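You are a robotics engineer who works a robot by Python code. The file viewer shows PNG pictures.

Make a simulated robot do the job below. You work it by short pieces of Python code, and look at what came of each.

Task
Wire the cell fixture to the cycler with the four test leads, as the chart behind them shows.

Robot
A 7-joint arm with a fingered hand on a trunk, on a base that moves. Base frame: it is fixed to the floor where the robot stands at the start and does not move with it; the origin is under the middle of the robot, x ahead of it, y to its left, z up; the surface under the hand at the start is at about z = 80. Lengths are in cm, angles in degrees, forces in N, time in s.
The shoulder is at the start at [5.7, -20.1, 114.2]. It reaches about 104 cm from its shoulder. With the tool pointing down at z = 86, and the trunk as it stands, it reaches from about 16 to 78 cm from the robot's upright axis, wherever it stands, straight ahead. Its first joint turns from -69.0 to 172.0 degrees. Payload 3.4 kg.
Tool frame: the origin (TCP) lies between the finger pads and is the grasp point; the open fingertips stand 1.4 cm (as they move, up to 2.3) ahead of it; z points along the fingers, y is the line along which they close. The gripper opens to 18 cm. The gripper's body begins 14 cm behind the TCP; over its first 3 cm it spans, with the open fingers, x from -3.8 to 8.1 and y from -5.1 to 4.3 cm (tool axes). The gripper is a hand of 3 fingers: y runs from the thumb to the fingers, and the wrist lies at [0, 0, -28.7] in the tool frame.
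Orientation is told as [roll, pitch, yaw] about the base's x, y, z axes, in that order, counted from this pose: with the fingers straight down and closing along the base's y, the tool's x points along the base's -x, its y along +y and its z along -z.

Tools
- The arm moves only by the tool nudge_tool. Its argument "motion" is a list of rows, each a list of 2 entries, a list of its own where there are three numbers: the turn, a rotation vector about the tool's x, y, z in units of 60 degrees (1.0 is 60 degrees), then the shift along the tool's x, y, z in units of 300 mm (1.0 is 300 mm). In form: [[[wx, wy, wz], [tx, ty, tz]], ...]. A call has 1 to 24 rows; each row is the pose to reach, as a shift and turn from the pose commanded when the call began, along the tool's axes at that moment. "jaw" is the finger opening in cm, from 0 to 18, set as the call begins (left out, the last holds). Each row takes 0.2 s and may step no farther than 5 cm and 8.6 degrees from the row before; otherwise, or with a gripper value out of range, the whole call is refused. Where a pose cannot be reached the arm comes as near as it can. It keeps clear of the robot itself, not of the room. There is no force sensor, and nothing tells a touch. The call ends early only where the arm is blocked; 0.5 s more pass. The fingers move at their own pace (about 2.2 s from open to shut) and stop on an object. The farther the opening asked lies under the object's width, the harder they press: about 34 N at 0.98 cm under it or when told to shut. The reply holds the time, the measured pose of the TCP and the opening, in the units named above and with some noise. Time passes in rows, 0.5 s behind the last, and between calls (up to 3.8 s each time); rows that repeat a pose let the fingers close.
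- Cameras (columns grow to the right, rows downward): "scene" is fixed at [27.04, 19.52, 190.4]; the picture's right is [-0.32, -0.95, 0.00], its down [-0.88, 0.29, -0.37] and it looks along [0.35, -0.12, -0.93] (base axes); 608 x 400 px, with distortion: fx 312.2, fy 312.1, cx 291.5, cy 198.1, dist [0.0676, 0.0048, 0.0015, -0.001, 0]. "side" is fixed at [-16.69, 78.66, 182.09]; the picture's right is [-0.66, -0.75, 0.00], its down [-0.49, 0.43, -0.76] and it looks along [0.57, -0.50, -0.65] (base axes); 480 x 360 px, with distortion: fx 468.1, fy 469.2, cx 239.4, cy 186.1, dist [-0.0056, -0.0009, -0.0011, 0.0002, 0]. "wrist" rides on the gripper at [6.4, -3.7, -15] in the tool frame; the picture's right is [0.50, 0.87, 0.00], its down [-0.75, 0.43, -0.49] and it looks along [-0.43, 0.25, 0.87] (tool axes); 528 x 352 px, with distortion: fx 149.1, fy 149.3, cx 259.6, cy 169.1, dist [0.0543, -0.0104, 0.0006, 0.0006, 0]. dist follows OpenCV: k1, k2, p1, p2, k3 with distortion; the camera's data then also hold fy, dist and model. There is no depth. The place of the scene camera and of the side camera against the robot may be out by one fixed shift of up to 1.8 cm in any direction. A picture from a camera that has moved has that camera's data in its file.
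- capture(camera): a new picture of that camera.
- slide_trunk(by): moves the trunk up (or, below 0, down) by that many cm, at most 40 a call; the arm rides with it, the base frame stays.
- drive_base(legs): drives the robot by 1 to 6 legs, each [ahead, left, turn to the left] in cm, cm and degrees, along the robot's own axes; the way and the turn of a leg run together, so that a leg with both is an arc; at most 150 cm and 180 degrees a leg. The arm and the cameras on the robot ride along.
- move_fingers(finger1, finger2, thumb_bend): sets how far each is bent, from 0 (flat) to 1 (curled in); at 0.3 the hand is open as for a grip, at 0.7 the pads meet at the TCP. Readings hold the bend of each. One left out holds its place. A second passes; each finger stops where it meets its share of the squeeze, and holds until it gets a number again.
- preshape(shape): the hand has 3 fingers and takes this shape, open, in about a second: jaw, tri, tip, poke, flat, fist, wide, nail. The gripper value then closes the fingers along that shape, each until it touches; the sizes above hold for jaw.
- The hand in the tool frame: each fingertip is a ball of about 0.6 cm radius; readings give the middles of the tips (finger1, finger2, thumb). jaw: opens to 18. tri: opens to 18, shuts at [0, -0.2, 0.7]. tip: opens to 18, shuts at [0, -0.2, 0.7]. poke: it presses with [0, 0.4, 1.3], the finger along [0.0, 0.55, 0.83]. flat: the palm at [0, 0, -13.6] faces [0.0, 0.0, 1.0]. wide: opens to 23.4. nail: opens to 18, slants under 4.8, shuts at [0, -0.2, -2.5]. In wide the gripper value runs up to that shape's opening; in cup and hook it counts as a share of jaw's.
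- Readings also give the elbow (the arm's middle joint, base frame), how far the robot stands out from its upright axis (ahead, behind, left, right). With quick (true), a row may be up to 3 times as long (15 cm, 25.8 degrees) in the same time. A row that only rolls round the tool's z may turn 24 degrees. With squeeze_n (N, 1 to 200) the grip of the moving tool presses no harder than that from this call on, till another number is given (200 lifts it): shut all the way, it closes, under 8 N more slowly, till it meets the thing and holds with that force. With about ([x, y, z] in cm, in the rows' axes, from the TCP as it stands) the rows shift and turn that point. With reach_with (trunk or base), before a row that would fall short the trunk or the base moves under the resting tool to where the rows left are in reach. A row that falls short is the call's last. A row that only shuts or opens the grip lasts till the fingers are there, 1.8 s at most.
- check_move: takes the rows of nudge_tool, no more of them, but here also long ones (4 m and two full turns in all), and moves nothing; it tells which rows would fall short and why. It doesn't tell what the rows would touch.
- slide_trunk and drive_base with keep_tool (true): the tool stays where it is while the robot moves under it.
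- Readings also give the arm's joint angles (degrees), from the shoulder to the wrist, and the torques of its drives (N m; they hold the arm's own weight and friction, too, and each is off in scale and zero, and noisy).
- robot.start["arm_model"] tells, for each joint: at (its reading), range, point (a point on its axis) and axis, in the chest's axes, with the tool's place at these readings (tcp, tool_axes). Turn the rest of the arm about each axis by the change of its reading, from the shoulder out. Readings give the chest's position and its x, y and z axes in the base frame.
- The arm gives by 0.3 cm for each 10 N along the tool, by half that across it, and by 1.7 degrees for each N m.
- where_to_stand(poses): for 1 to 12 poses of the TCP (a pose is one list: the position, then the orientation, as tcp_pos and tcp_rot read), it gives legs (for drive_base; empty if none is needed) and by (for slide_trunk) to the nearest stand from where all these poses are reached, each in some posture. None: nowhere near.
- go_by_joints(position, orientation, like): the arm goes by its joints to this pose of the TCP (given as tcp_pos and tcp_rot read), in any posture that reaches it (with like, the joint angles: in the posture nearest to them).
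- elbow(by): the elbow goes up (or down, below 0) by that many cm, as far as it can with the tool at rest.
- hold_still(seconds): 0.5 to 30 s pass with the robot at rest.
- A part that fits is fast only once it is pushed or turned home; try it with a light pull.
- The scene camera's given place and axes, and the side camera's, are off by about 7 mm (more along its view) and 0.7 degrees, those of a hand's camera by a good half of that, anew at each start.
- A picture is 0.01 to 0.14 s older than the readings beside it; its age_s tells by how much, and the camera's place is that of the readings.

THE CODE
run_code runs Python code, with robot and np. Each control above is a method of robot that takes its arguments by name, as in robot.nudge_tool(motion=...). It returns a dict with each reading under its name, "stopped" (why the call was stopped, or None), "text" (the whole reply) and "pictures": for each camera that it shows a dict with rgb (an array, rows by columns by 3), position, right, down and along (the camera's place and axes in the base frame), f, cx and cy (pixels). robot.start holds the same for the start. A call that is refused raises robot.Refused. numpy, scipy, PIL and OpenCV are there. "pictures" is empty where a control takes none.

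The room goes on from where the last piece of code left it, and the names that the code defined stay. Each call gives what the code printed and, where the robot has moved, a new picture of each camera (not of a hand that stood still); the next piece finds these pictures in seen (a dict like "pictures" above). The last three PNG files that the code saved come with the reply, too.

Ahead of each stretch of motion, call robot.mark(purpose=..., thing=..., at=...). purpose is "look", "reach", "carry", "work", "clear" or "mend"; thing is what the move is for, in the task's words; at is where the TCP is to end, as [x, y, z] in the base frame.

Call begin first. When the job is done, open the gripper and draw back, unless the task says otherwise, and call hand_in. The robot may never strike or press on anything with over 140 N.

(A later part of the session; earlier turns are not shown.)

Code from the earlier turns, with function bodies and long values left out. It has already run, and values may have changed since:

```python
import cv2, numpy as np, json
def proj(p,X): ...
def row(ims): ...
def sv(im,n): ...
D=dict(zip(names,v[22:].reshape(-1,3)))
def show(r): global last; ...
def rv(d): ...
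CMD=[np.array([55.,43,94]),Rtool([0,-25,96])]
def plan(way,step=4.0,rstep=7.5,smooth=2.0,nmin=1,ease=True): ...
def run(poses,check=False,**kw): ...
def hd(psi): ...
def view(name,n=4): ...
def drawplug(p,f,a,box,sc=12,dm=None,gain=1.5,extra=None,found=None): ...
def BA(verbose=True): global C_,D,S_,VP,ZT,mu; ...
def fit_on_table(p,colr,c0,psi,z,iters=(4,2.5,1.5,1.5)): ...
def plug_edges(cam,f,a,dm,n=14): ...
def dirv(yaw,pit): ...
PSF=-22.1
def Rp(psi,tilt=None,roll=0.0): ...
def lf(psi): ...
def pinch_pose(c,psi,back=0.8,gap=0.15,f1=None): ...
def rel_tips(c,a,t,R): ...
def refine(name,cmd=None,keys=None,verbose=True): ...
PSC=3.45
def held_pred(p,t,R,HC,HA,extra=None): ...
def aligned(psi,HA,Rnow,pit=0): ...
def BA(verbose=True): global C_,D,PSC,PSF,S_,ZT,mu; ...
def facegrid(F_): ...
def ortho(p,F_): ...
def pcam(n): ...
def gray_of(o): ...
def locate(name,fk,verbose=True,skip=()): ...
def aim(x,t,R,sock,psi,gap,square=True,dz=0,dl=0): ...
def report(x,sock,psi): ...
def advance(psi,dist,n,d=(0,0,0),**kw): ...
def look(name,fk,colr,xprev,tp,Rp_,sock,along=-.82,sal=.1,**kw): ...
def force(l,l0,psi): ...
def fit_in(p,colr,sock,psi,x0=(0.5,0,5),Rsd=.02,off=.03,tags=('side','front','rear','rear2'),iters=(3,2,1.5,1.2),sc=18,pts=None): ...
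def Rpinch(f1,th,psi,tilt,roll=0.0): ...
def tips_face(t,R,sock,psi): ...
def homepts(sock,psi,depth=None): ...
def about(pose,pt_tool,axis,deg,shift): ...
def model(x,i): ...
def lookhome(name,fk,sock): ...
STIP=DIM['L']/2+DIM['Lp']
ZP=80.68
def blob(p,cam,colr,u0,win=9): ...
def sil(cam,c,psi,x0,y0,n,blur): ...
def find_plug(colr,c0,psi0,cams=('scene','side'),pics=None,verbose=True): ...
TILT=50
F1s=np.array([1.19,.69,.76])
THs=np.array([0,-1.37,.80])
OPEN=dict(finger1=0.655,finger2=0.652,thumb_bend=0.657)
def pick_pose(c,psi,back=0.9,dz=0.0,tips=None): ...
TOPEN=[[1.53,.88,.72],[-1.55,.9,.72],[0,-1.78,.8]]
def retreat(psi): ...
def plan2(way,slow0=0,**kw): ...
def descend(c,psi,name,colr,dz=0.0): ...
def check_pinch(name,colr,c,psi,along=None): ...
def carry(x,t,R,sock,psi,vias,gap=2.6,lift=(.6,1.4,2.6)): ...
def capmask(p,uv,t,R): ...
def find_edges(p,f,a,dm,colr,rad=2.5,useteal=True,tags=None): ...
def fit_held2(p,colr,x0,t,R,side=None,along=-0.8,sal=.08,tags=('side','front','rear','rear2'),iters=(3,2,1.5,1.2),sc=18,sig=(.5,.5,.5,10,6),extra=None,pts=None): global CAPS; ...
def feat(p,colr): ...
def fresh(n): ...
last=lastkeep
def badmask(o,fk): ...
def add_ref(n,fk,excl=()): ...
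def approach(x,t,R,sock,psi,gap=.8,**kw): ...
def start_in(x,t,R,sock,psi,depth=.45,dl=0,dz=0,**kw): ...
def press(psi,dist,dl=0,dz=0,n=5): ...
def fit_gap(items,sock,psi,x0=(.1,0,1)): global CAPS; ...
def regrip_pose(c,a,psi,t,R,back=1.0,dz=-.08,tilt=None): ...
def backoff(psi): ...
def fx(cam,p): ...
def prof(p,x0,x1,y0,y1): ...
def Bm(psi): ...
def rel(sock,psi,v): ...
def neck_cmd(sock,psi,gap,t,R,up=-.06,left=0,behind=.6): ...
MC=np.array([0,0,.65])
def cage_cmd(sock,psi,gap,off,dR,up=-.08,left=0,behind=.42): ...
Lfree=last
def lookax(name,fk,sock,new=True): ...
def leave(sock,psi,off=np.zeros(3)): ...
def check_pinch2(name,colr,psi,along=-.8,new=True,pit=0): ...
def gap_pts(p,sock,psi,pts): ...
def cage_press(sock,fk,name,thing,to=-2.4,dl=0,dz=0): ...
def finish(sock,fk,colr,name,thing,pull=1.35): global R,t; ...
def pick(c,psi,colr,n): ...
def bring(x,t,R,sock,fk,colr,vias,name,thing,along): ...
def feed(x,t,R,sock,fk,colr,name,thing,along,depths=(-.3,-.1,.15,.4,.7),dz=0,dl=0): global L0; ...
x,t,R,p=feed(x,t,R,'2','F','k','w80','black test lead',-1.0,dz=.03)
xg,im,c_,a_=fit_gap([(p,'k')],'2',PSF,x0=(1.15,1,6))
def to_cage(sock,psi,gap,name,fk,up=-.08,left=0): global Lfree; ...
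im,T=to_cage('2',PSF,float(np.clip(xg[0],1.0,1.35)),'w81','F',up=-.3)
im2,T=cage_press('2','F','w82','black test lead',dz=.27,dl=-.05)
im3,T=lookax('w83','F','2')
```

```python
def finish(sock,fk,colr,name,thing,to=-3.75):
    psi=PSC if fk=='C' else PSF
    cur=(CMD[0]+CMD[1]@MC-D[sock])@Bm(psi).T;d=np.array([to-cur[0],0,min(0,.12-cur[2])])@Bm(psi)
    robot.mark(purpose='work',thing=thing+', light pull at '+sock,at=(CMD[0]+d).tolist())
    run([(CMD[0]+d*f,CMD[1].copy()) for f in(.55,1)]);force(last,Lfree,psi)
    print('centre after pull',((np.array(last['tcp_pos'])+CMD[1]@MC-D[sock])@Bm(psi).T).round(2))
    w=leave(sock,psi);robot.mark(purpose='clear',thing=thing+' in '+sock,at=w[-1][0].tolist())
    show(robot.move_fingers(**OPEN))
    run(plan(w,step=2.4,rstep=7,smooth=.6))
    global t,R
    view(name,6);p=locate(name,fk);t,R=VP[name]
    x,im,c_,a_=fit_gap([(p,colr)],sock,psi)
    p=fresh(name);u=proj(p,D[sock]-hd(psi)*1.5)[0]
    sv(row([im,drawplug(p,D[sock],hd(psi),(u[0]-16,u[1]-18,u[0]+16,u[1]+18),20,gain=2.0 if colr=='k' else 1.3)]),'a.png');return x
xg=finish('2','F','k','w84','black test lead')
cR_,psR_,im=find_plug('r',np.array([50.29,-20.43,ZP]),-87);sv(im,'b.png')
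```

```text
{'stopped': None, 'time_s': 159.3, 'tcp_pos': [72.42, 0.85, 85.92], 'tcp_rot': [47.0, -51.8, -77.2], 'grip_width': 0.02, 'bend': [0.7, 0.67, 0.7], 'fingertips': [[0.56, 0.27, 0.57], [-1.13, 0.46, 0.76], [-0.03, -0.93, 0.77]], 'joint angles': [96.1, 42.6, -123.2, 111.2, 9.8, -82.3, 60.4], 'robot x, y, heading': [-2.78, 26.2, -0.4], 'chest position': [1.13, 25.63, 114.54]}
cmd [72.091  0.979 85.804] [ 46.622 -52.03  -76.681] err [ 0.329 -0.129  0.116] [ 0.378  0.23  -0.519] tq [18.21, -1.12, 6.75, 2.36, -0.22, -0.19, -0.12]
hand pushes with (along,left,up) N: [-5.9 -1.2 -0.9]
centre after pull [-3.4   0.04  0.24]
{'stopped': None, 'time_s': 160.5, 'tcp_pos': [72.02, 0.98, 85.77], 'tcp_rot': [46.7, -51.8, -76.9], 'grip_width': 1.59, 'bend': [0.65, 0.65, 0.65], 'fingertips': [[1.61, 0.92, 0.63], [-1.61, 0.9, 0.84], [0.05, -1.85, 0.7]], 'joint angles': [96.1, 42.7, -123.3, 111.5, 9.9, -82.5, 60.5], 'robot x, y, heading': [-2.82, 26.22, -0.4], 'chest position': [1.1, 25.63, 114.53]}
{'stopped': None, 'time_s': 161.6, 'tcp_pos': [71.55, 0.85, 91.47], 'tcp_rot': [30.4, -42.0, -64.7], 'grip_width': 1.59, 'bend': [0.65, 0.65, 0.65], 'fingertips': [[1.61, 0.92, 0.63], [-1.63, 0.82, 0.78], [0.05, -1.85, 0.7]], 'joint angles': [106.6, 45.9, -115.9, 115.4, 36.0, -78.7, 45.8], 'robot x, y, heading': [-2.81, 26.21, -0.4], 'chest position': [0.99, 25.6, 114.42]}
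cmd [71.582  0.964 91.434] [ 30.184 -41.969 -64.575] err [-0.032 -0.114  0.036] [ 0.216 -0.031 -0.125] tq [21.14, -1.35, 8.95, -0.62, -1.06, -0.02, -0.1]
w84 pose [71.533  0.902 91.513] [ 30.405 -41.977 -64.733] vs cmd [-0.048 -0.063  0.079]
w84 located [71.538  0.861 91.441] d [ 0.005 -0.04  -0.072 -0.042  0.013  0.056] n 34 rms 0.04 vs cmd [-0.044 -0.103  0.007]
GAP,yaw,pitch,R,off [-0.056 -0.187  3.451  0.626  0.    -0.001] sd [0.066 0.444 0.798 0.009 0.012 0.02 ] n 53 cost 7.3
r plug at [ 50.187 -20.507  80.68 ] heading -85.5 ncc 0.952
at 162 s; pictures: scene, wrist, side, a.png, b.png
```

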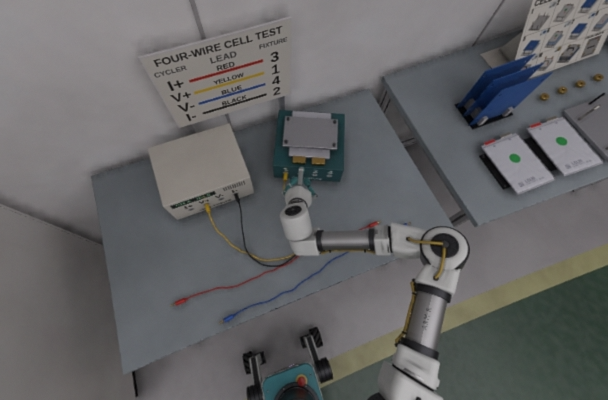

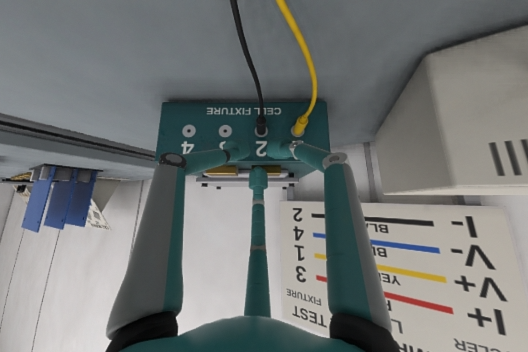

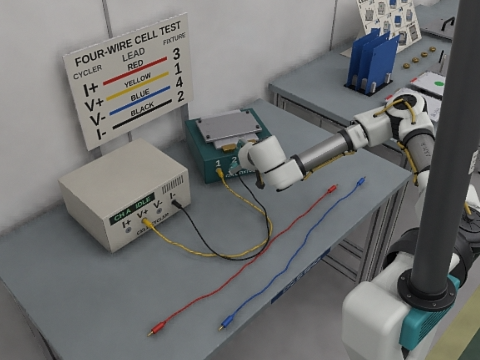

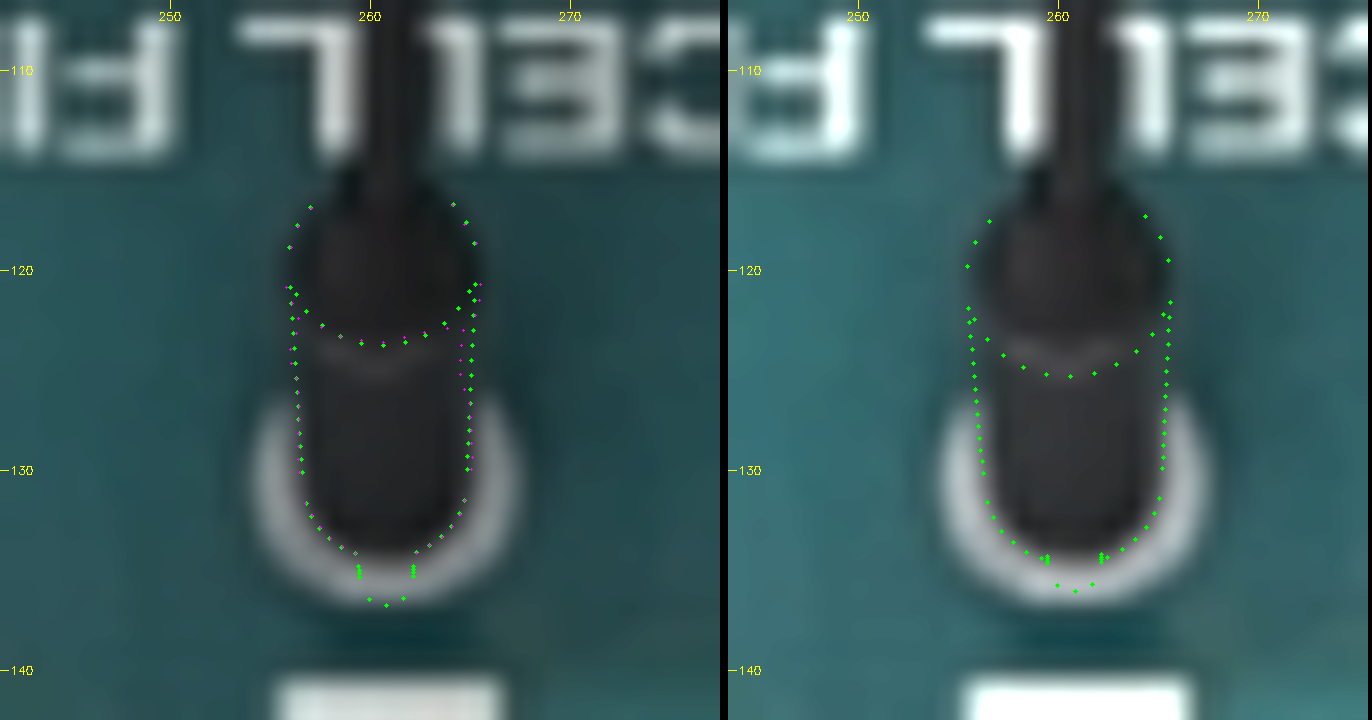

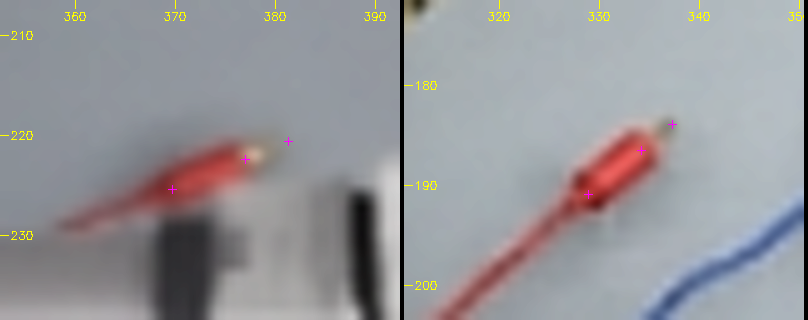

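```python
def goto_pick(c0,ps0,vias,colr,name,thing):
    tg,Rg_=pick_pose(c0,ps0,tips=TOPEN);hov=tg+[0,0,4.5]-hd(ps0)*.8
    ps=plan([(np.array(v,float),Rpinch(F1s,THs,h,TILT)) for v,h in vias]+[(hov,Rg_)],step=4.2,rstep=7.5,smooth=3)
    print(len(ps),hov);txt=run(ps,check=True)
    assert 'every row is in reach' in txt
    robot.mark(purpose='reach',thing=thing,at=tg.tolist())
    run(ps,squeeze_n=11)
    p=view(name,6);c,psi,im=fit_on_table(p,colr,c0,ps0,ZP);sv(im,'a.png');return c,psi
c,psi=goto_pick(np.array([50.24,-20.5,ZP]),-86,[([65,-1,92],-36),([52,-15.5,88.3],-80)],'r','w85','red test lead, fixture-end plug')
```

```text
10 [ 50.131 -18.662  86.42 ]
every row is in reach
fingertips at the last pose, as now bent (base frame): [[51.7, -18.5, 85.2], [50.1, -20.4, 87.2], [48.6, -18.7, 85.2]]
{'stopped': None, 'time_s': 164.1, 'tcp_pos': [50.25, -18.66, 86.17], 'tcp_rot': [30.2, -41.6, -128.2], 'grip_width': 1.59, 'bend': [0.65, 0.65, 0.65], 'fingertips': [[1.61, 0.92, 0.63], [-1.63, 0.82, 0.78], [0.05, -1.85, 0.7]], 'joint angles': [107.2, 53.9, -121.4, 121.6, 61.5, -112.8, 93.9], 'robot x, y, heading': [-2.81, 26.21, -0.4], 'chest position': [1.01, 25.51, 114.42]}
cmd [ 50.131 -18.662  86.42 ] [  30.184  -41.969 -128.274] err [ 0.119  0.002 -0.25 ] [0.016 0.369 0.074] tq [17.83, -2.72, 7.77, 0.36, -1.04, -0.45, -0.08]
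w85 pose [ 50.268 -18.574  86.221] [  30.253  -41.629 -128.183] vs cmd [ 0.136  0.087 -0.199]
plug [ 50.239 -20.422 -86.857] sd [0.009 0.037 0.446] n 68 cost 37.2
at 164 s; pictures: scene, wrist, side, a.png
```

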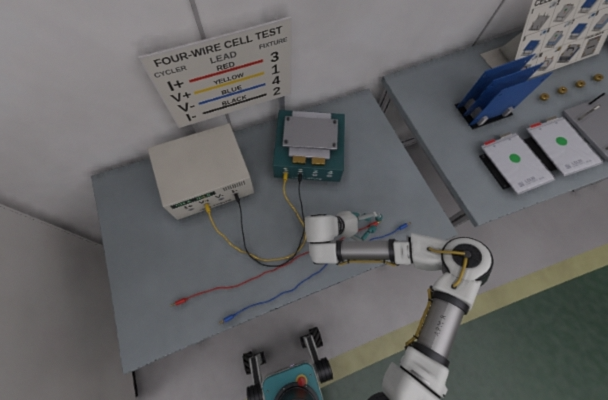

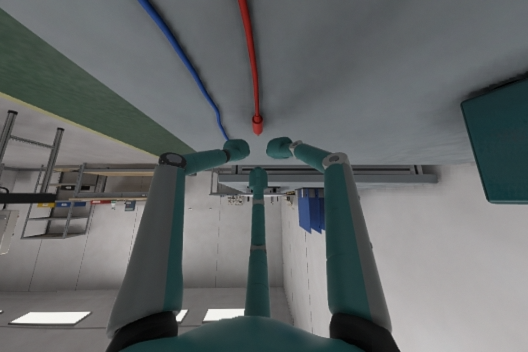

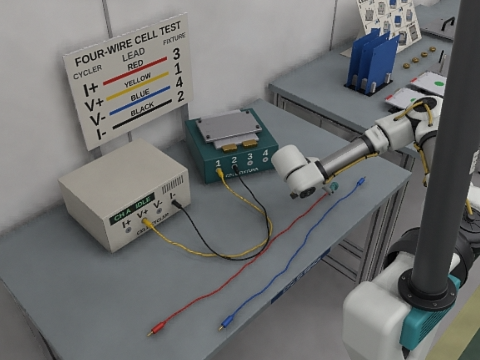

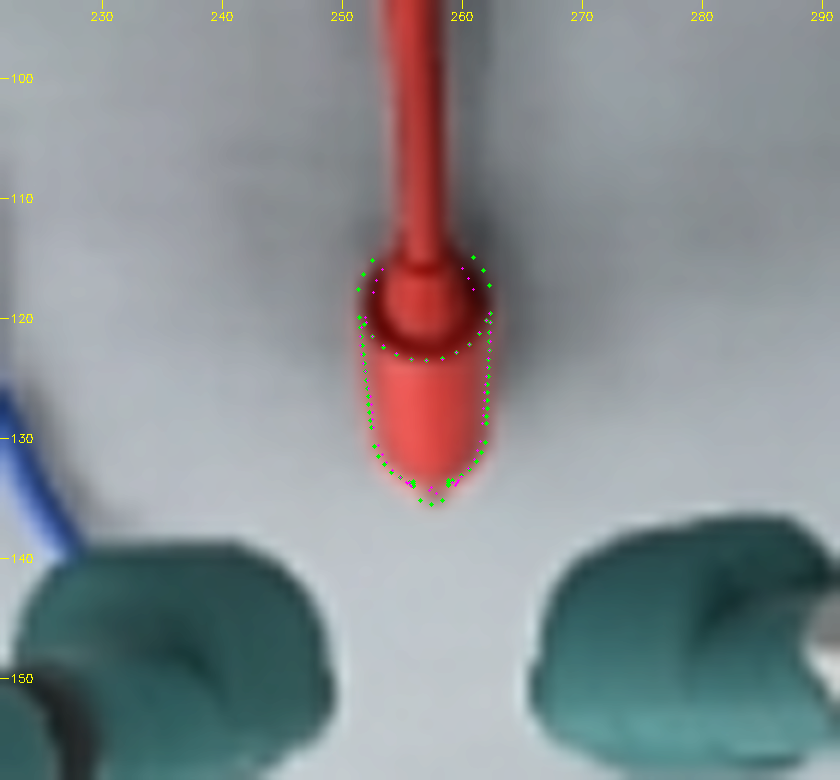

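```python
x,t,R,ok=pick(c+hd(psi)*.1,psi,'r',86) if False else pick(c,psi,'r',86)
```

```text
{'stopped': None, 'time_s': 165.5, 'tcp_pos': [49.96, -19.53, 82.11], 'tcp_rot': [30.1, -42.2, -129.2], 'grip_width': 1.59, 'bend': [0.65, 0.65, 0.65], 'fingertips': [[1.61, 0.92, 0.63], [-1.63, 0.82, 0.78], [0.05, -1.85, 0.7]], 'joint angles': [102.6, 53.1, -122.7, 118.6, 58.5, -110.2, 95.5], 'robot x, y, heading': [-2.81, 26.21, -0.4], 'chest position': [1.02, 25.51, 114.42]}
cmd [ 50.078 -19.566  81.964] [  30.123  -42.31  -129.226] err [-0.118  0.036  0.146] [-0.023  0.11   0.026] tq [18.0, -2.55, 7.7, -0.04, -0.97, -0.3, -0.08]
w86 pose [ 49.988 -19.476  82.052] [  30.133  -42.239 -129.226] vs cmd [-0.089  0.089  0.088]
held [ 50.215 -20.432  80.729 -87.729  -0.583   0.658] sd [0.009 0.079 0.032 0.462 0.577 0.01 ] n 56 cost 15.9 tip px [[259.71 159.31]]
tips (along,left,up) f1,f2,thumb: [[-1.08, 1.4, 0.17], [0.78, -0.28, 2.23], [-1.05, -1.78, 0.14]]
{'stopped': None, 'time_s': 166.9, 'tcp_pos': [50.0, -19.49, 82.11], 'tcp_rot': [30.2, -42.2, -129.2], 'grip_width': 0.61, 'bend': [0.65, 0.65, 0.7], 'fingertips': [[1.35, 0.93, 1.05], [-1.63, 0.82, 0.78], [0.01, -0.66, 0.73]], 'joint angles': [102.5, 53.1, -122.7, 118.5, 58.5, -110.2, 95.5], 'robot x, y, heading': [-2.81, 26.21, -0.4], 'chest position': [1.01, 25.52, 114.43]}
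w87 pose [ 50.025 -19.437  82.056] [  30.199  -42.237 -129.231] vs cmd [-0.052  0.129  0.092]
held [ 50.495 -20.703  80.786 -87.059  -1.115   0.618] sd [0.021 0.079 0.038 0.94  0.647 0.024] n 19 cost 2.2 tip px [[261.534 159.99 ]]
tips (along,left,up) f1,f2,thumb: [[-0.92, 1.06, 0.02], [0.43, -0.52, 2.18], [-0.96, -0.98, 0.53]]
sep 2.103829841028024
at 167 s; pictures: scene, wrist, side, a.png
```

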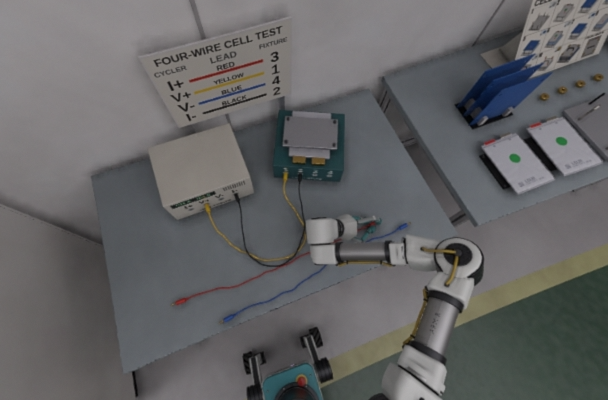

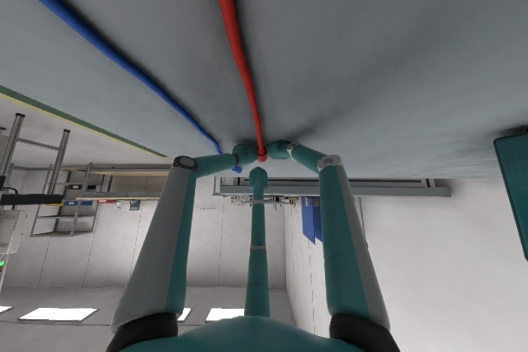

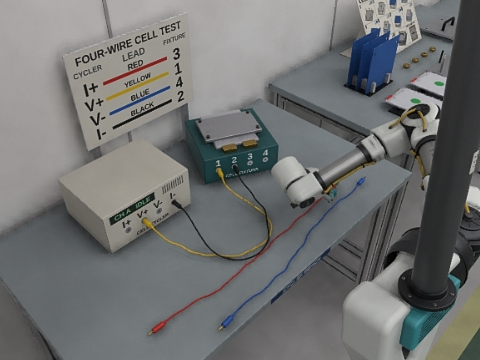

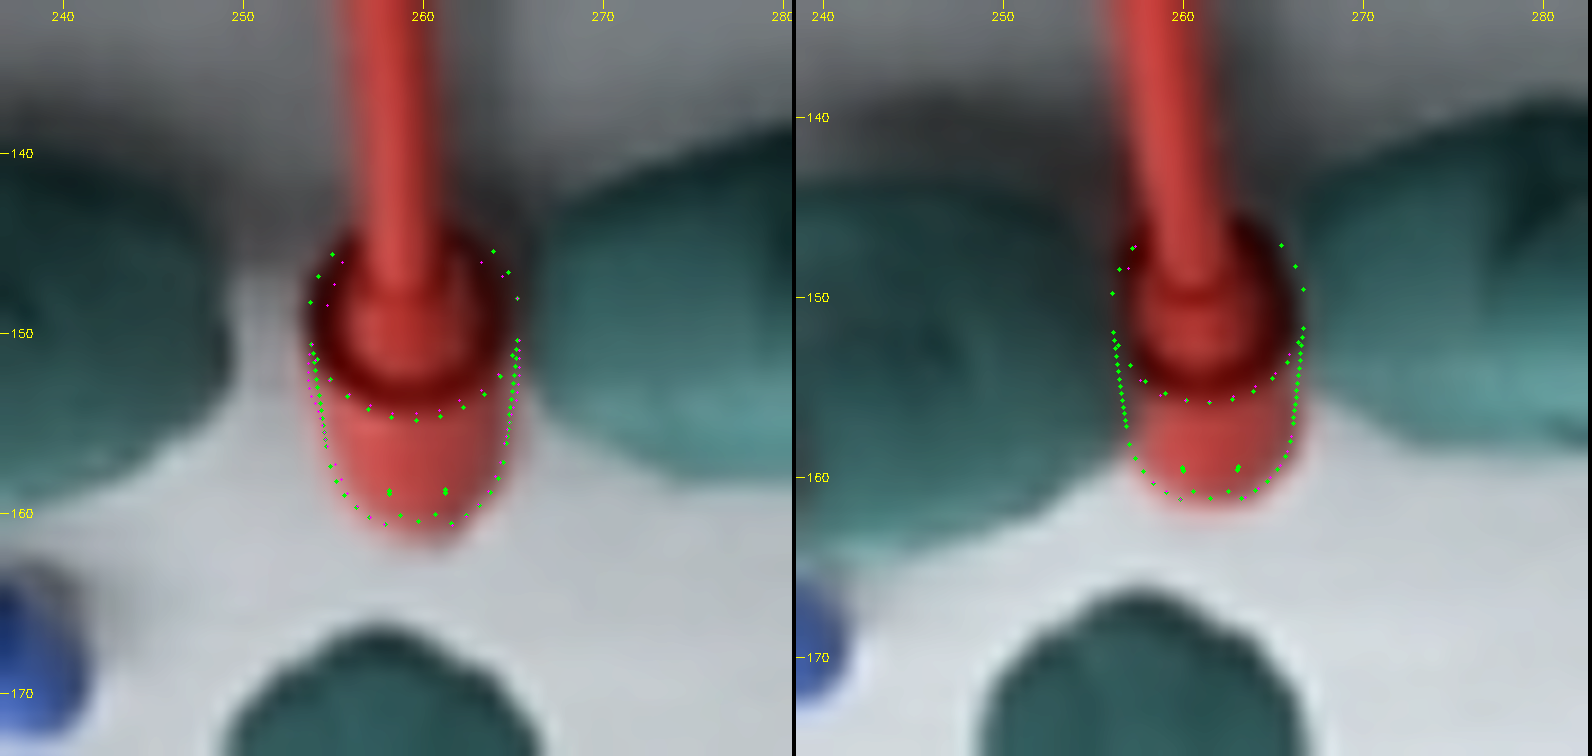

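```python
def pinch_off(x,t,R):
    a=dirv(*x[3:5]);T=np.array(last['fingertips'])@R.T+t-x[:3];u=T[0]-T[2];n=np.cross(a,u);n/=np.linalg.norm(n);o=(T[0]+T[2])/2@n;print('pinch line above axis %.2f'%o);return o
pinch_off(x,t,R)
robot.mark(purpose='carry',thing='red test lead to socket 3',at=[67.3,-3.0,86.5])
b=CMD[0].copy();r=run([(b+[0,0,z],CMD[1].copy()) for z in(.5,1.2)])
x,im,t,R,p=check_pinch2('w88','r',x[3],along=-.85);pinch_off(x,t,R);sv(im,'a.png')
```

```text
pinch line above axis 0.28
{'stopped': None, 'time_s': 167.8, 'tcp_pos': [50.06, -19.54, 83.25], 'tcp_rot': [30.1, -42.2, -129.1], 'grip_width': 0.62, 'bend': [0.64, 0.65, 0.7], 'fingertips': [[1.69, 0.73, 0.99], [-1.63, 0.82, 0.78], [0.04, -0.61, 0.73]], 'joint angles': [104.8, 53.4, -123.2, 119.6, 59.8, -110.7, 95.2], 'robot x, y, heading': [-2.81, 26.21, -0.4], 'chest position': [1.05, 25.54, 114.32]}
cmd [ 50.078 -19.566  83.164] [  30.123  -42.31  -129.226] err [-0.018  0.026  0.086] [-0.023  0.11   0.126] tq [18.65, -2.38, 7.8, 0.01, -0.93, -0.63, -0.14]
w88 pose [ 50.062 -19.49   83.223] [  30.081  -42.235 -129.084] vs cmd [-0.015  0.076  0.059]
held [ 50.627 -20.511  81.868 -79.378  -3.932   0.614] sd [0.027 0.079 0.039 0.911 0.74  0.027] n 24 cost 6.9 tip px [[265.287 157.919]]
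tips (along,left,up) f1,f2,thumb: [[-0.83, 1.07, -0.2], [0.47, -0.71, 2.29], [-0.88, -0.93, 0.58]]
pinch line above axis 0.20
at 168 s; pictures: scene, wrist, side, a.png
```

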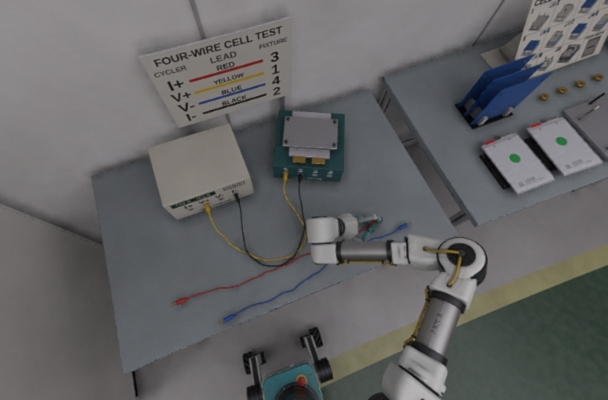

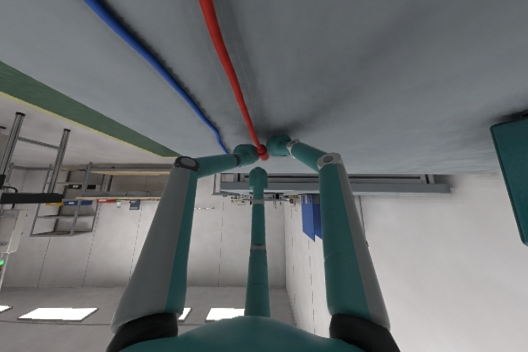

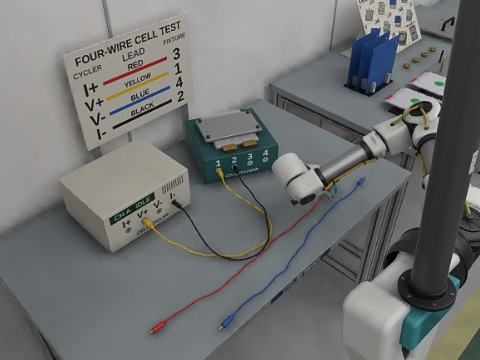

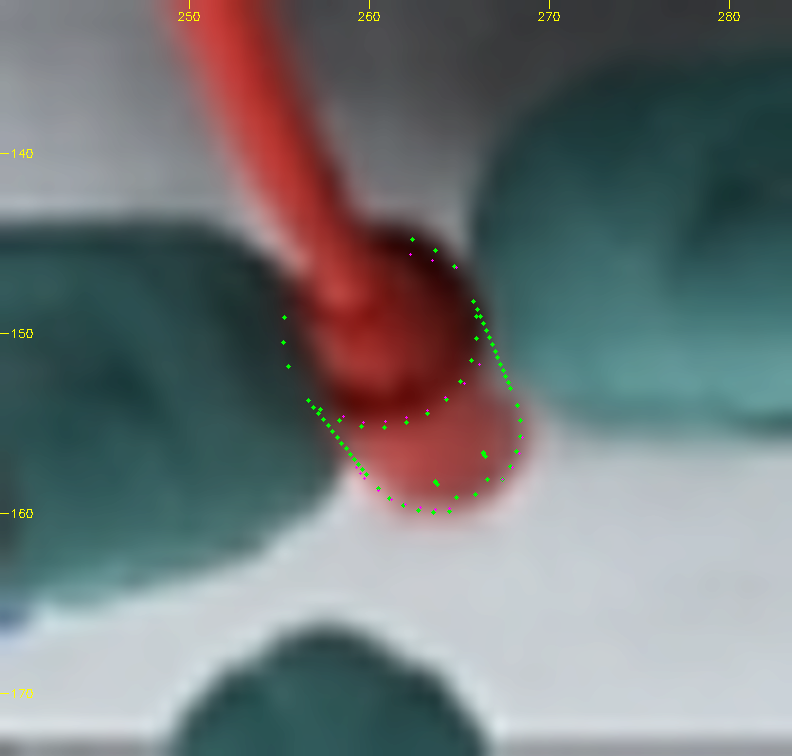

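```python
def bring(x,t,R,sock,fk,colr,vias,name,thing,along,lift=(.6,1.4,2.6),top=5.5):
    psi=PSC if fk=='C' else PSF
    HC=(x[:3]-t)@R;HA=dirv(*x[3:5])@R;R2=aligned(psi,HA,R);t2=D[sock]-hd(psi)*2.6-R2@(HC+HA*STIP)+[0,0,.1]
    keep=CMD[0].copy();ps=[(keep+[0,0,z],CMD[1].copy()) for z in lift];CMD[0]=ps[-1][0]
    way=[(keep+[0,0,top],CMD[1].copy())]+[(np.array(v,float),aligned(h,HA,R)) for v,h in vias]+[(t2-hd(psi)*1.5+[0,0,.2],R2),(t2,R2)]
    ps+=plan(way,step=3.8,rstep=7.5,smooth=2.0);CMD[0]=keep
    print(len(ps));txt=run(ps,check=True)
    assert 'every row is in reach' in txt
    robot.mark(purpose='carry',thing=thing+' to socket '+sock,at=ps[-1][0].tolist())
    run(ps)
    return look(name,fk,colr,x,t,R,sock,along=along,sal=.1,iters=(4,3,2,1.5,1.2))
x,t,R,p=bring(x,t,R,'3','F','r',[([57,-10.5,88],-52)],'w89','red test lead',-.85,lift=(.9,),top=3.8);pinch_off(x,t,R)
```

```text
11
every row is in reach
fingertips at the last pose, as now bent (base frame): [[68.2, -2.3, 85.2], [68.7, -4.4, 87.7], [67.4, -4.1, 86.1]]
{'stopped': None, 'time_s': 170.6, 'tcp_pos': [67.27, -3.56, 86.9], 'tcp_rot': [34.3, -44.5, -75.1], 'grip_width': 0.64, 'bend': [0.64, 0.65, 0.71], 'fingertips': [[1.81, 0.45, 0.98], [-1.63, 0.82, 0.78], [-0.05, -0.38, 0.76]], 'joint angles': [104.5, 48.7, -123.5, 120.5, 26.9, -84.8, 58.8], 'robot x, y, heading': [-2.81, 26.21, -0.4], 'chest position': [1.12, 25.57, 114.29]}
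cmd [67.309 -3.461 86.786] [ 34.301 -44.703 -74.912] err [-0.039 -0.099  0.114] [-0.001  0.203 -0.188] tq [18.99, -1.64, 8.17, 0.77, -1.1, -0.21, -0.06]
w89 pose [67.216 -3.431 86.843] [ 34.481 -44.538 -75.19 ] vs cmd [-0.093  0.03   0.058]
w89 located [67.191 -3.435 86.751] d [-0.025 -0.004 -0.093  0.035 -0.003 -0.008] n 14 rms 0.03 vs cmd [-0.117  0.026 -0.035]
held [ 68.458  -3.504  85.352 -14.038  -1.587   0.627] sd [0.089 0.057 0.033 1.27  0.83  0.024] n 22 cost 3.3 tip px [[268.898 156.271]]
tips (along,left,up) f1,f2,thumb: [[-0.86, 1.0, -0.29], [0.29, -0.83, 2.42], [-0.86, -0.73, 0.81]]
TIP vs socket: along -2.75 left 0.50 up -0.15  yaw 8.3 pitch -1.6
in tool [0.702 0.275 1.731] before [0.588 0.286 1.665]
pinch line above axis 0.29
at 171 s; pictures: scene, wrist, side, a.png
```

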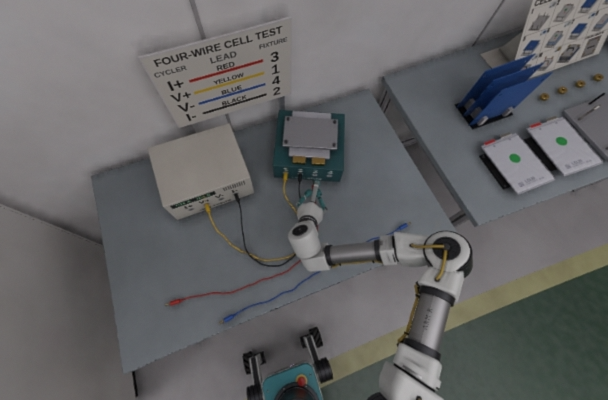

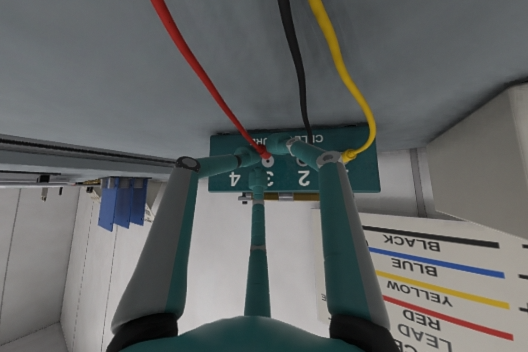

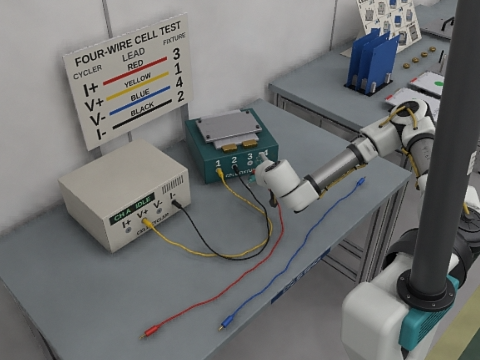

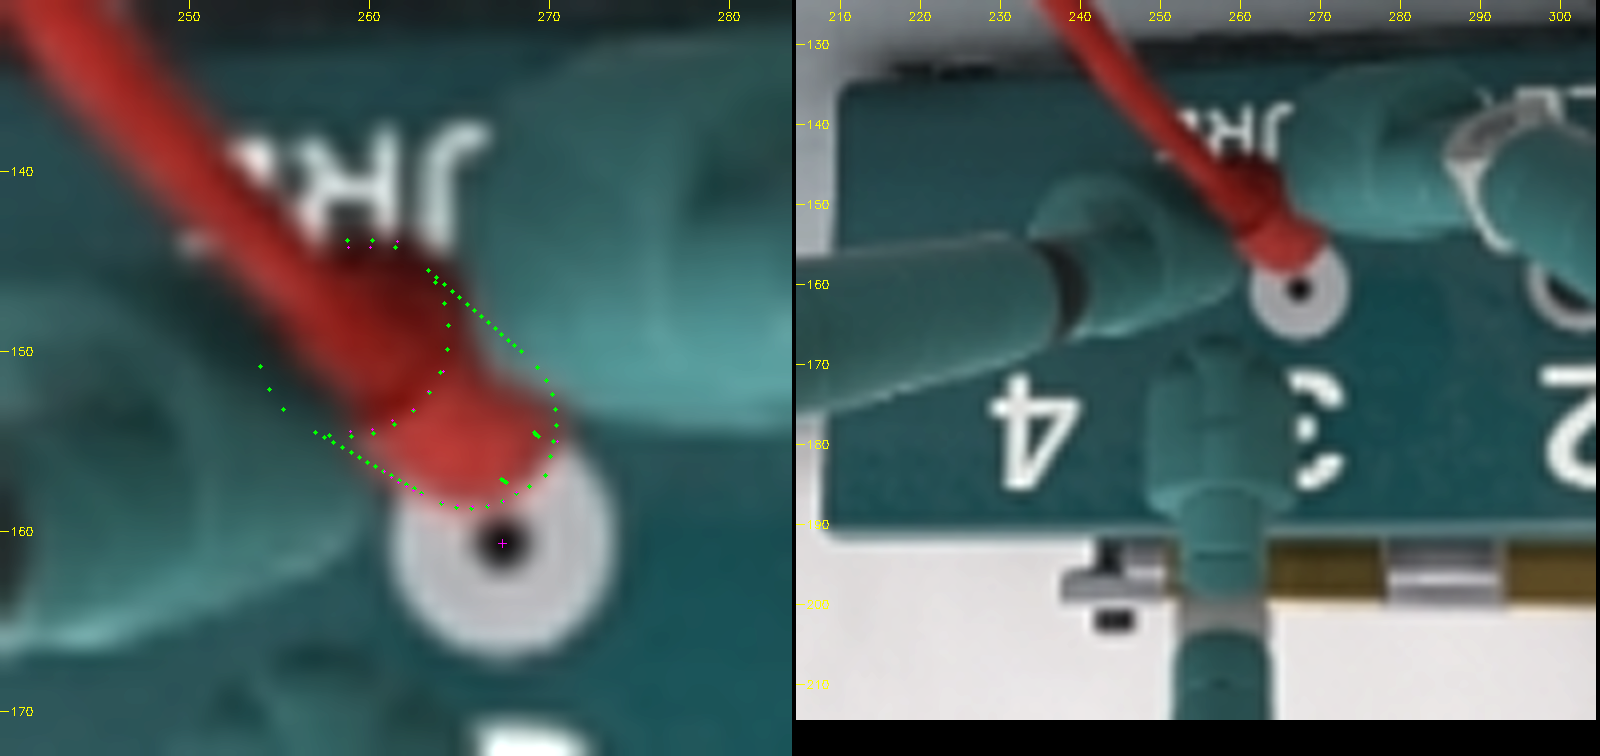

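```python
r=approach(x,t,R,'3',PSF,gap=.55)
x,t,R,p=look('w90','F','r',x,t,R,'3',along=-.85,sal=.1,iters=(2.5,2,1.5,1.2));pinch_off(x,t,R)
```

```text
{'stopped': None, 'time_s': 172.0, 'tcp_pos': [69.3, -4.18, 86.88], 'tcp_rot': [36.2, -45.4, -84.5], 'grip_width': 0.64, 'bend': [0.64, 0.65, 0.71], 'fingertips': [[1.92, 0.49, 1.02], [-1.63, 0.82, 0.78], [-0.05, -0.38, 0.76]], 'joint angles': [102.6, 43.3, -121.0, 113.8, 31.2, -90.1, 62.9], 'robot x, y, heading': [-2.81, 26.21, -0.4], 'chest position': [1.16, 25.6, 114.28]}
cmd [69.292 -4.116 86.808] [ 36.278 -45.458 -84.575] err [ 0.008 -0.064  0.072] [-0.078  0.058  0.075] tq [20.47, -1.77, 8.23, -0.48, -1.21, -0.21, -0.17]
w90 pose [69.247 -4.069 86.821] [ 36.212 -45.401 -84.631] vs cmd [-0.045  0.047  0.013]
w90 located [69.193 -4.134 86.802] d [-0.054 -0.065 -0.019 -0.007  0.007 -0.033] n 18 rms 0.06 vs cmd [-0.098 -0.018 -0.006]
held [ 70.478  -4.385  85.406 -22.493  -0.069   0.65 ] sd [0.082 0.066 0.027 1.039 0.816 0.018] n 23 cost 2.7 tip px [[268.957 156.085]]
tips (along,left,up) f1,f2,thumb: [[-0.85, 1.06, -0.35], [0.29, -0.84, 2.45], [-0.86, -0.75, 0.84]]
TIP vs socket: along -0.52 left -0.03 up -0.01  yaw -0.2 pitch -0.1
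in tool [0.735 0.279 1.745] before [0.702 0.275 1.731]
pinch line above axis 0.29
at 172 s; pictures: scene, wrist, side, a.png
```

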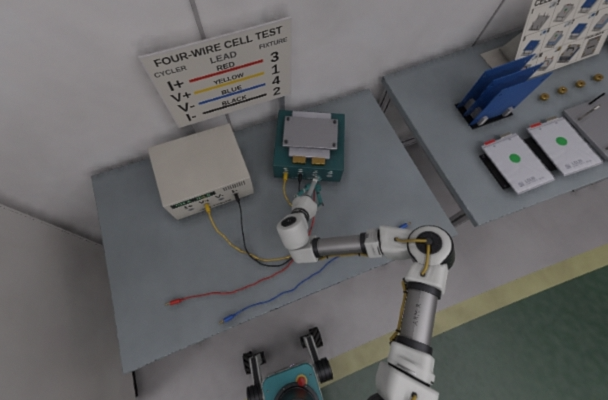

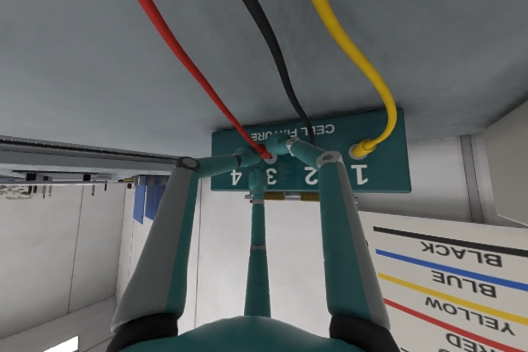

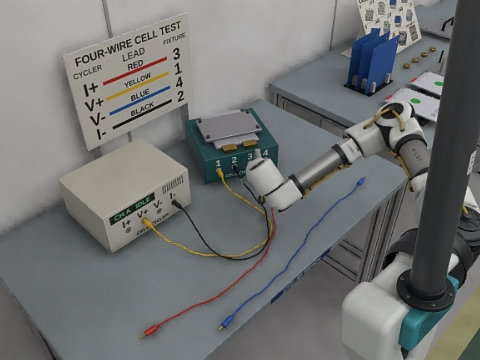

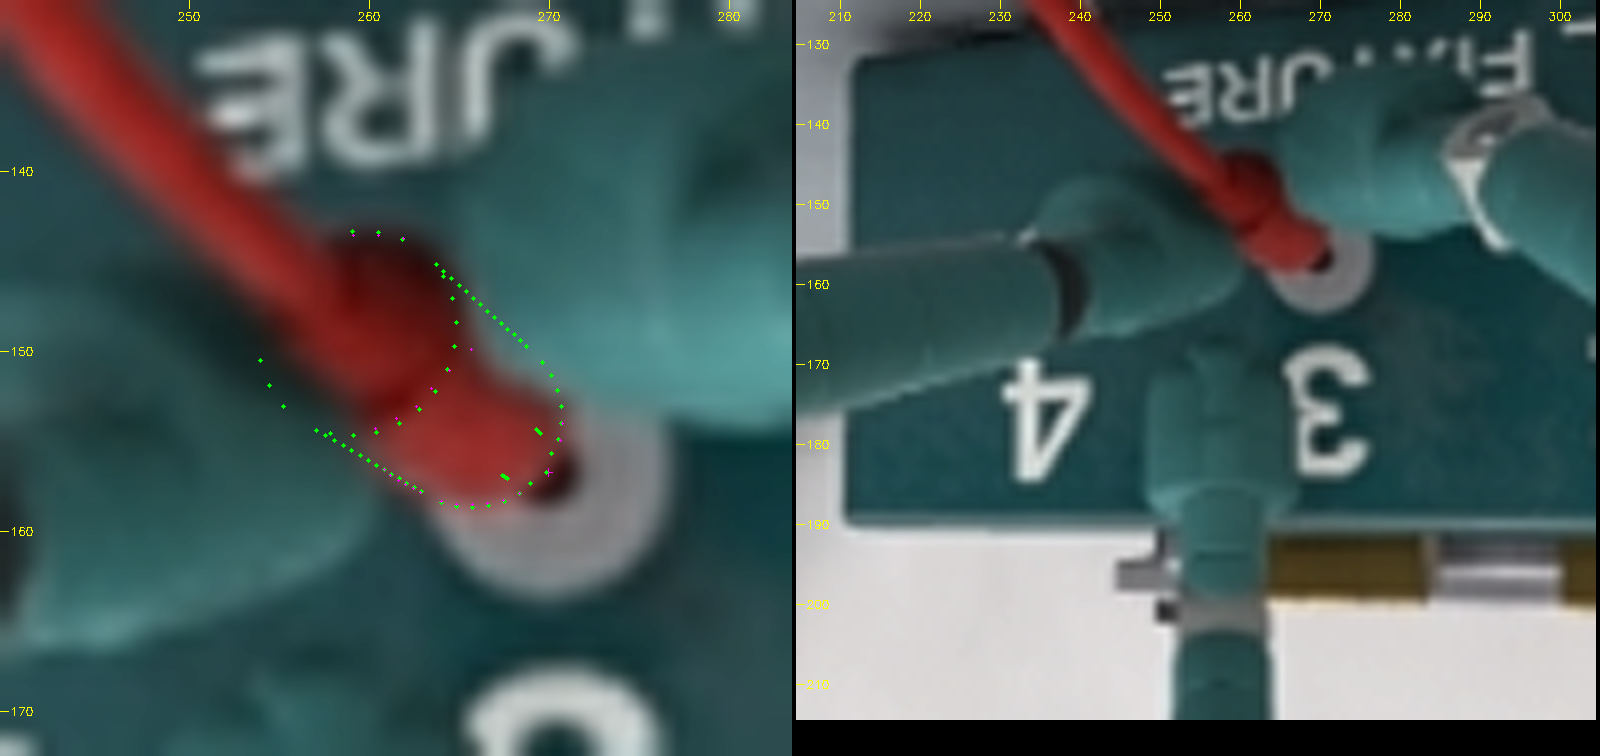

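```python
x,t,R,p=feed(x,t,R,'3','F','r','w91','red test lead',-.85,depths=(-.2,.1,.4,.7));pinch_off(x,t,R)
xg,im,c_,a_=fit_gap([(p,'r')],'3',PSF,x0=(1.2,x[3]-PSF,x[4]));sv(im,'b.png')
```

```text
{'stopped': None, 'time_s': 173.1, 'tcp_pos': [70.24, -4.54, 86.73], 'tcp_rot': [36.0, -45.3, -84.5], 'grip_width': 0.61, 'bend': [0.64, 0.65, 0.71], 'fingertips': [[1.84, 0.4, 0.95], [-1.63, 0.82, 0.78], [-0.05, -0.38, 0.76]], 'joint angles': [102.3, 42.9, -120.7, 111.6, 31.3, -88.6, 61.8], 'robot x, y, heading': [-2.81, 26.21, -0.4], 'chest position': [1.21, 25.59, 113.99]}
cmd [70.428 -4.55  86.815] [ 36.278 -45.458 -84.575] err [-0.188  0.01  -0.085] [-0.278  0.158  0.075] tq [21.82, -0.53, 8.89, -1.57, -1.61, -0.14, -0.1]
hand pushes with (along,left,up) N: [ 3.6  0.2 -0. ]
w91 pose [70.168 -4.469 86.694] [ 35.999 -45.34  -84.487] vs cmd [-0.259  0.081 -0.121]
w91 located [70.254 -4.492 86.692] d [ 0.086 -0.024 -0.002  0.036 -0.011 -0.   ] n 15 rms 0.03 vs cmd [-0.174  0.057 -0.123]
held [ 71.501  -4.811  85.247 -22.129   3.906   0.651] sd [0.121 0.094 0.037 1.063 0.806 0.021] n 20 cost 1.7 tip px [[268.553 157.405]]
tips (along,left,up) f1,f2,thumb: [[-0.93, 1.05, -0.17], [0.47, -0.76, 2.47], [-0.8, -0.67, 0.95]]
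TIP vs socket: along 0.59 left -0.02 up 0.06  yaw 0.2 pitch 3.9
in tool [0.72  0.199 1.785] before [0.735 0.279 1.745]
pinch line above axis 0.43
GAP,yaw,pitch,R,off [ 1.169  0.724  3.634  0.654 -0.003  0.003] sd [0.134 0.796 0.704 0.014 0.02  0.019] n 20 cost 1.7
at 173 s; pictures: scene, wrist, side, a.png, b.png
```

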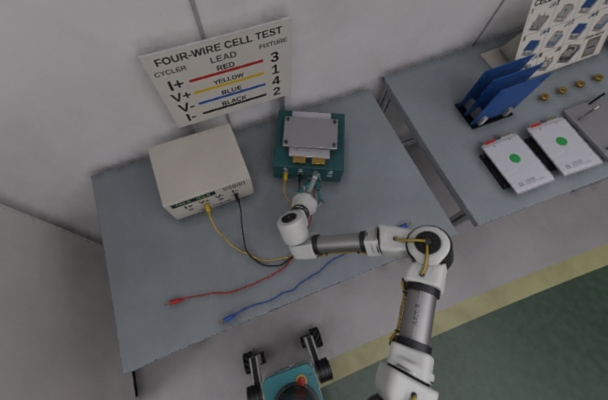

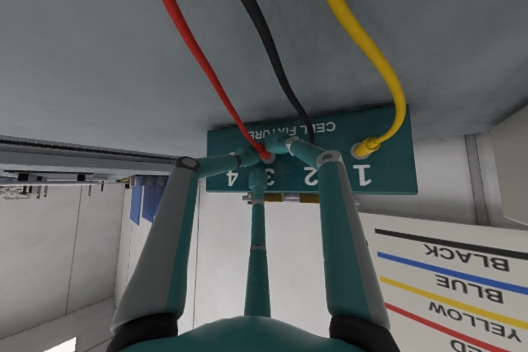

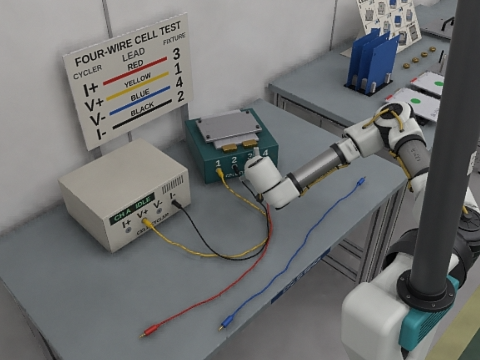

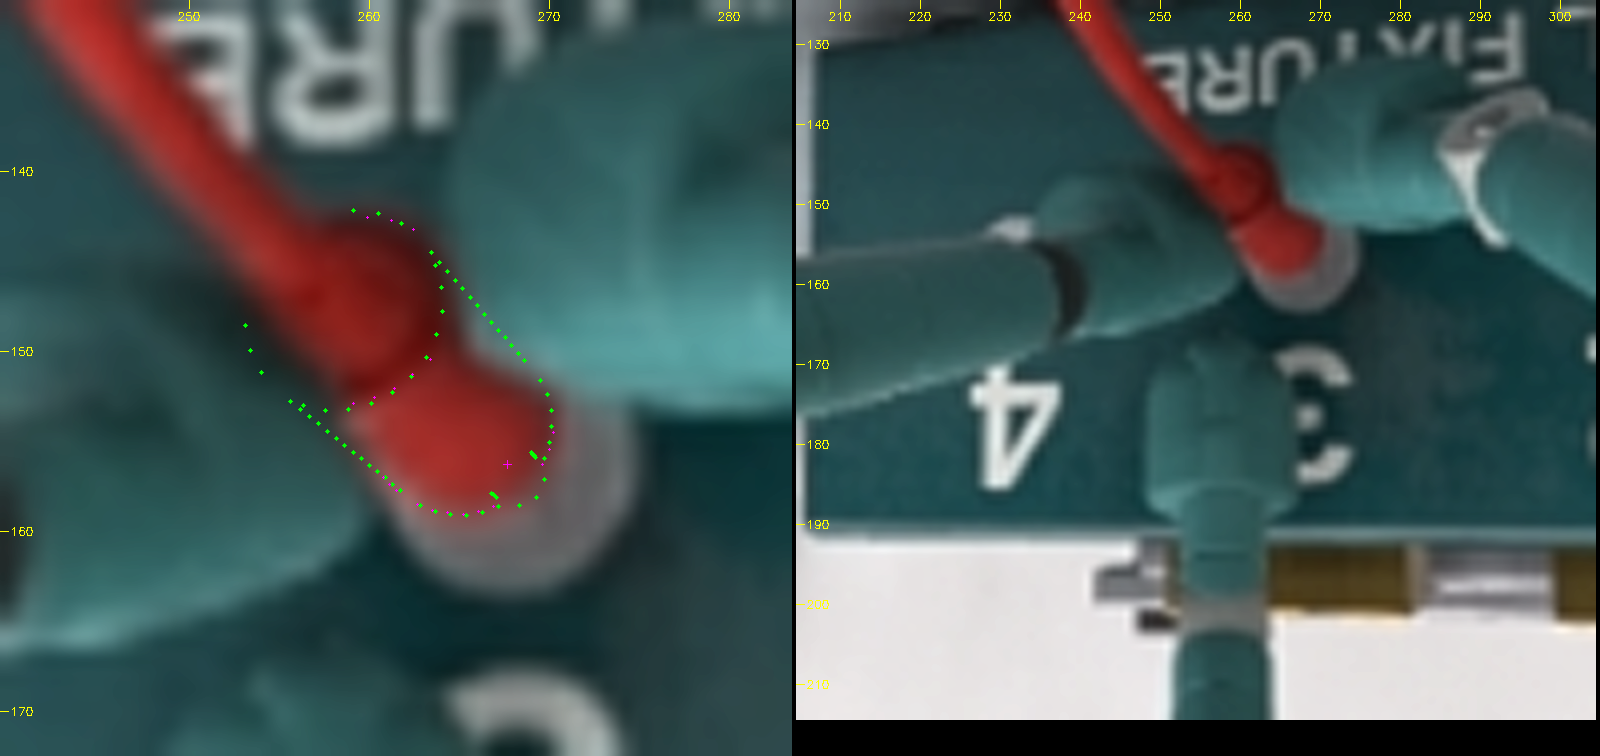

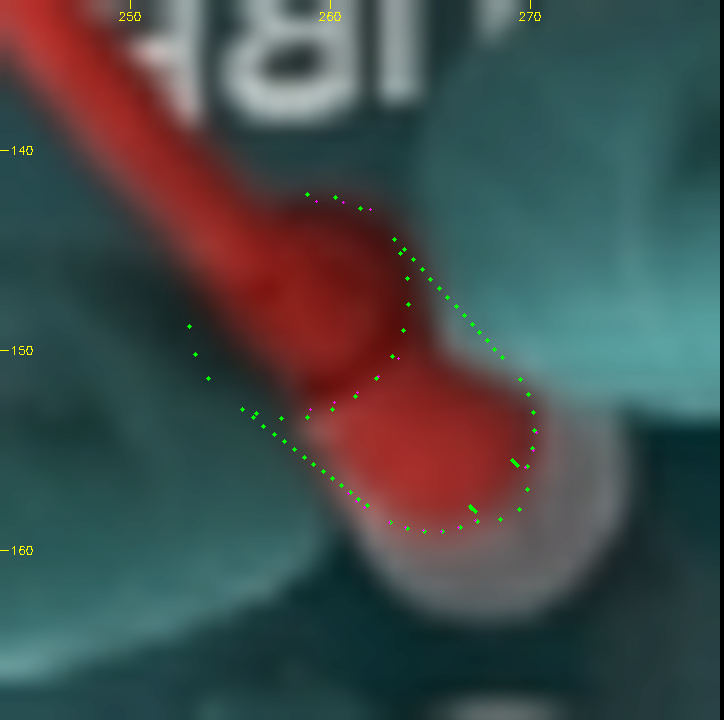

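```python
def to_cage(sock,psi,gap,name,fk,up=-.08,left=0,f1=.652,th=.652):
    cm,Rc=cage_cmd(sock,psi,gap,np.array([0,0,-.1]),np.eye(3),up=up,left=left,behind=.36)
    robot.mark(purpose='reach',thing='neck of the plug in '+sock+', to press it home',at=cm.tolist())
    show(robot.move_fingers(finger1=f1,finger2=.652,thumb_bend=th))
    run(plan([(cm,Rc)],step=1.5,rstep=7),squeeze_n=34)
    global Lfree;Lfree=last
    return lookax(name,fk,sock)
im,T=to_cage('3',PSF,1.17,'w92','F',up=-.25,f1=.638,th=.655);sv(im,'a.png')
```

```text
{'stopped': None, 'time_s': 174.2, 'tcp_pos': [70.41, -4.55, 86.84], 'tcp_rot': [36.3, -45.4, -84.6], 'grip_width': 2.0, 'bend': [0.63, 0.65, 0.65], 'fingertips': [[1.91, 1.14, 0.71], [-1.63, 0.82, 0.78], [0.01, -1.82, 0.79]], 'joint angles': [102.2, 42.9, -120.7, 111.3, 31.1, -88.3, 61.8], 'robot x, y, heading': [-2.81, 26.21, -0.4], 'chest position': [1.25, 25.58, 113.98]}
{'stopped': None, 'time_s': 175.5, 'tcp_pos': [69.15, -3.8, 85.71], 'tcp_rot': [46.5, -51.9, -76.6], 'grip_width': 1.97, 'bend': [0.63, 0.65, 0.65], 'fingertips': [[1.91, 1.14, 0.71], [-1.63, 0.82, 0.78], [0.03, -1.82, 0.69]], 'joint angles': [95.7, 51.3, -124.0, 116.7, 5.1, -80.8, 58.7], 'robot x, y, heading': [-2.81, 26.21, -0.4], 'chest position': [1.01, 25.52, 114.31]}
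cmd [69.265 -3.855 85.534] [ 46.622 -52.03  -76.681] err [-0.115  0.055  0.176] [-0.122  0.13   0.081] tq [17.84, 0.05, 7.75, 0.93, -1.02, -0.12, -0.06]
w92 pose [69.084 -3.759 85.585] [ 46.463 -51.92  -76.554] vs cmd [-0.181  0.096  0.051]
w92 located [69.154 -3.799 85.513] d [ 0.071 -0.04  -0.072  0.013  0.009 -0.001] n 13 rms 0.03 vs cmd [-0.11   0.056 -0.021]
tips vs socket [[-5.03, 1.95, -1.19], [-3.76, -0.1, 1.42], [-5.04, -1.55, -1.03]]
centre [-4.65  0.01 -0.17]
at 175 s; pictures: scene, wrist, side, a.png
```

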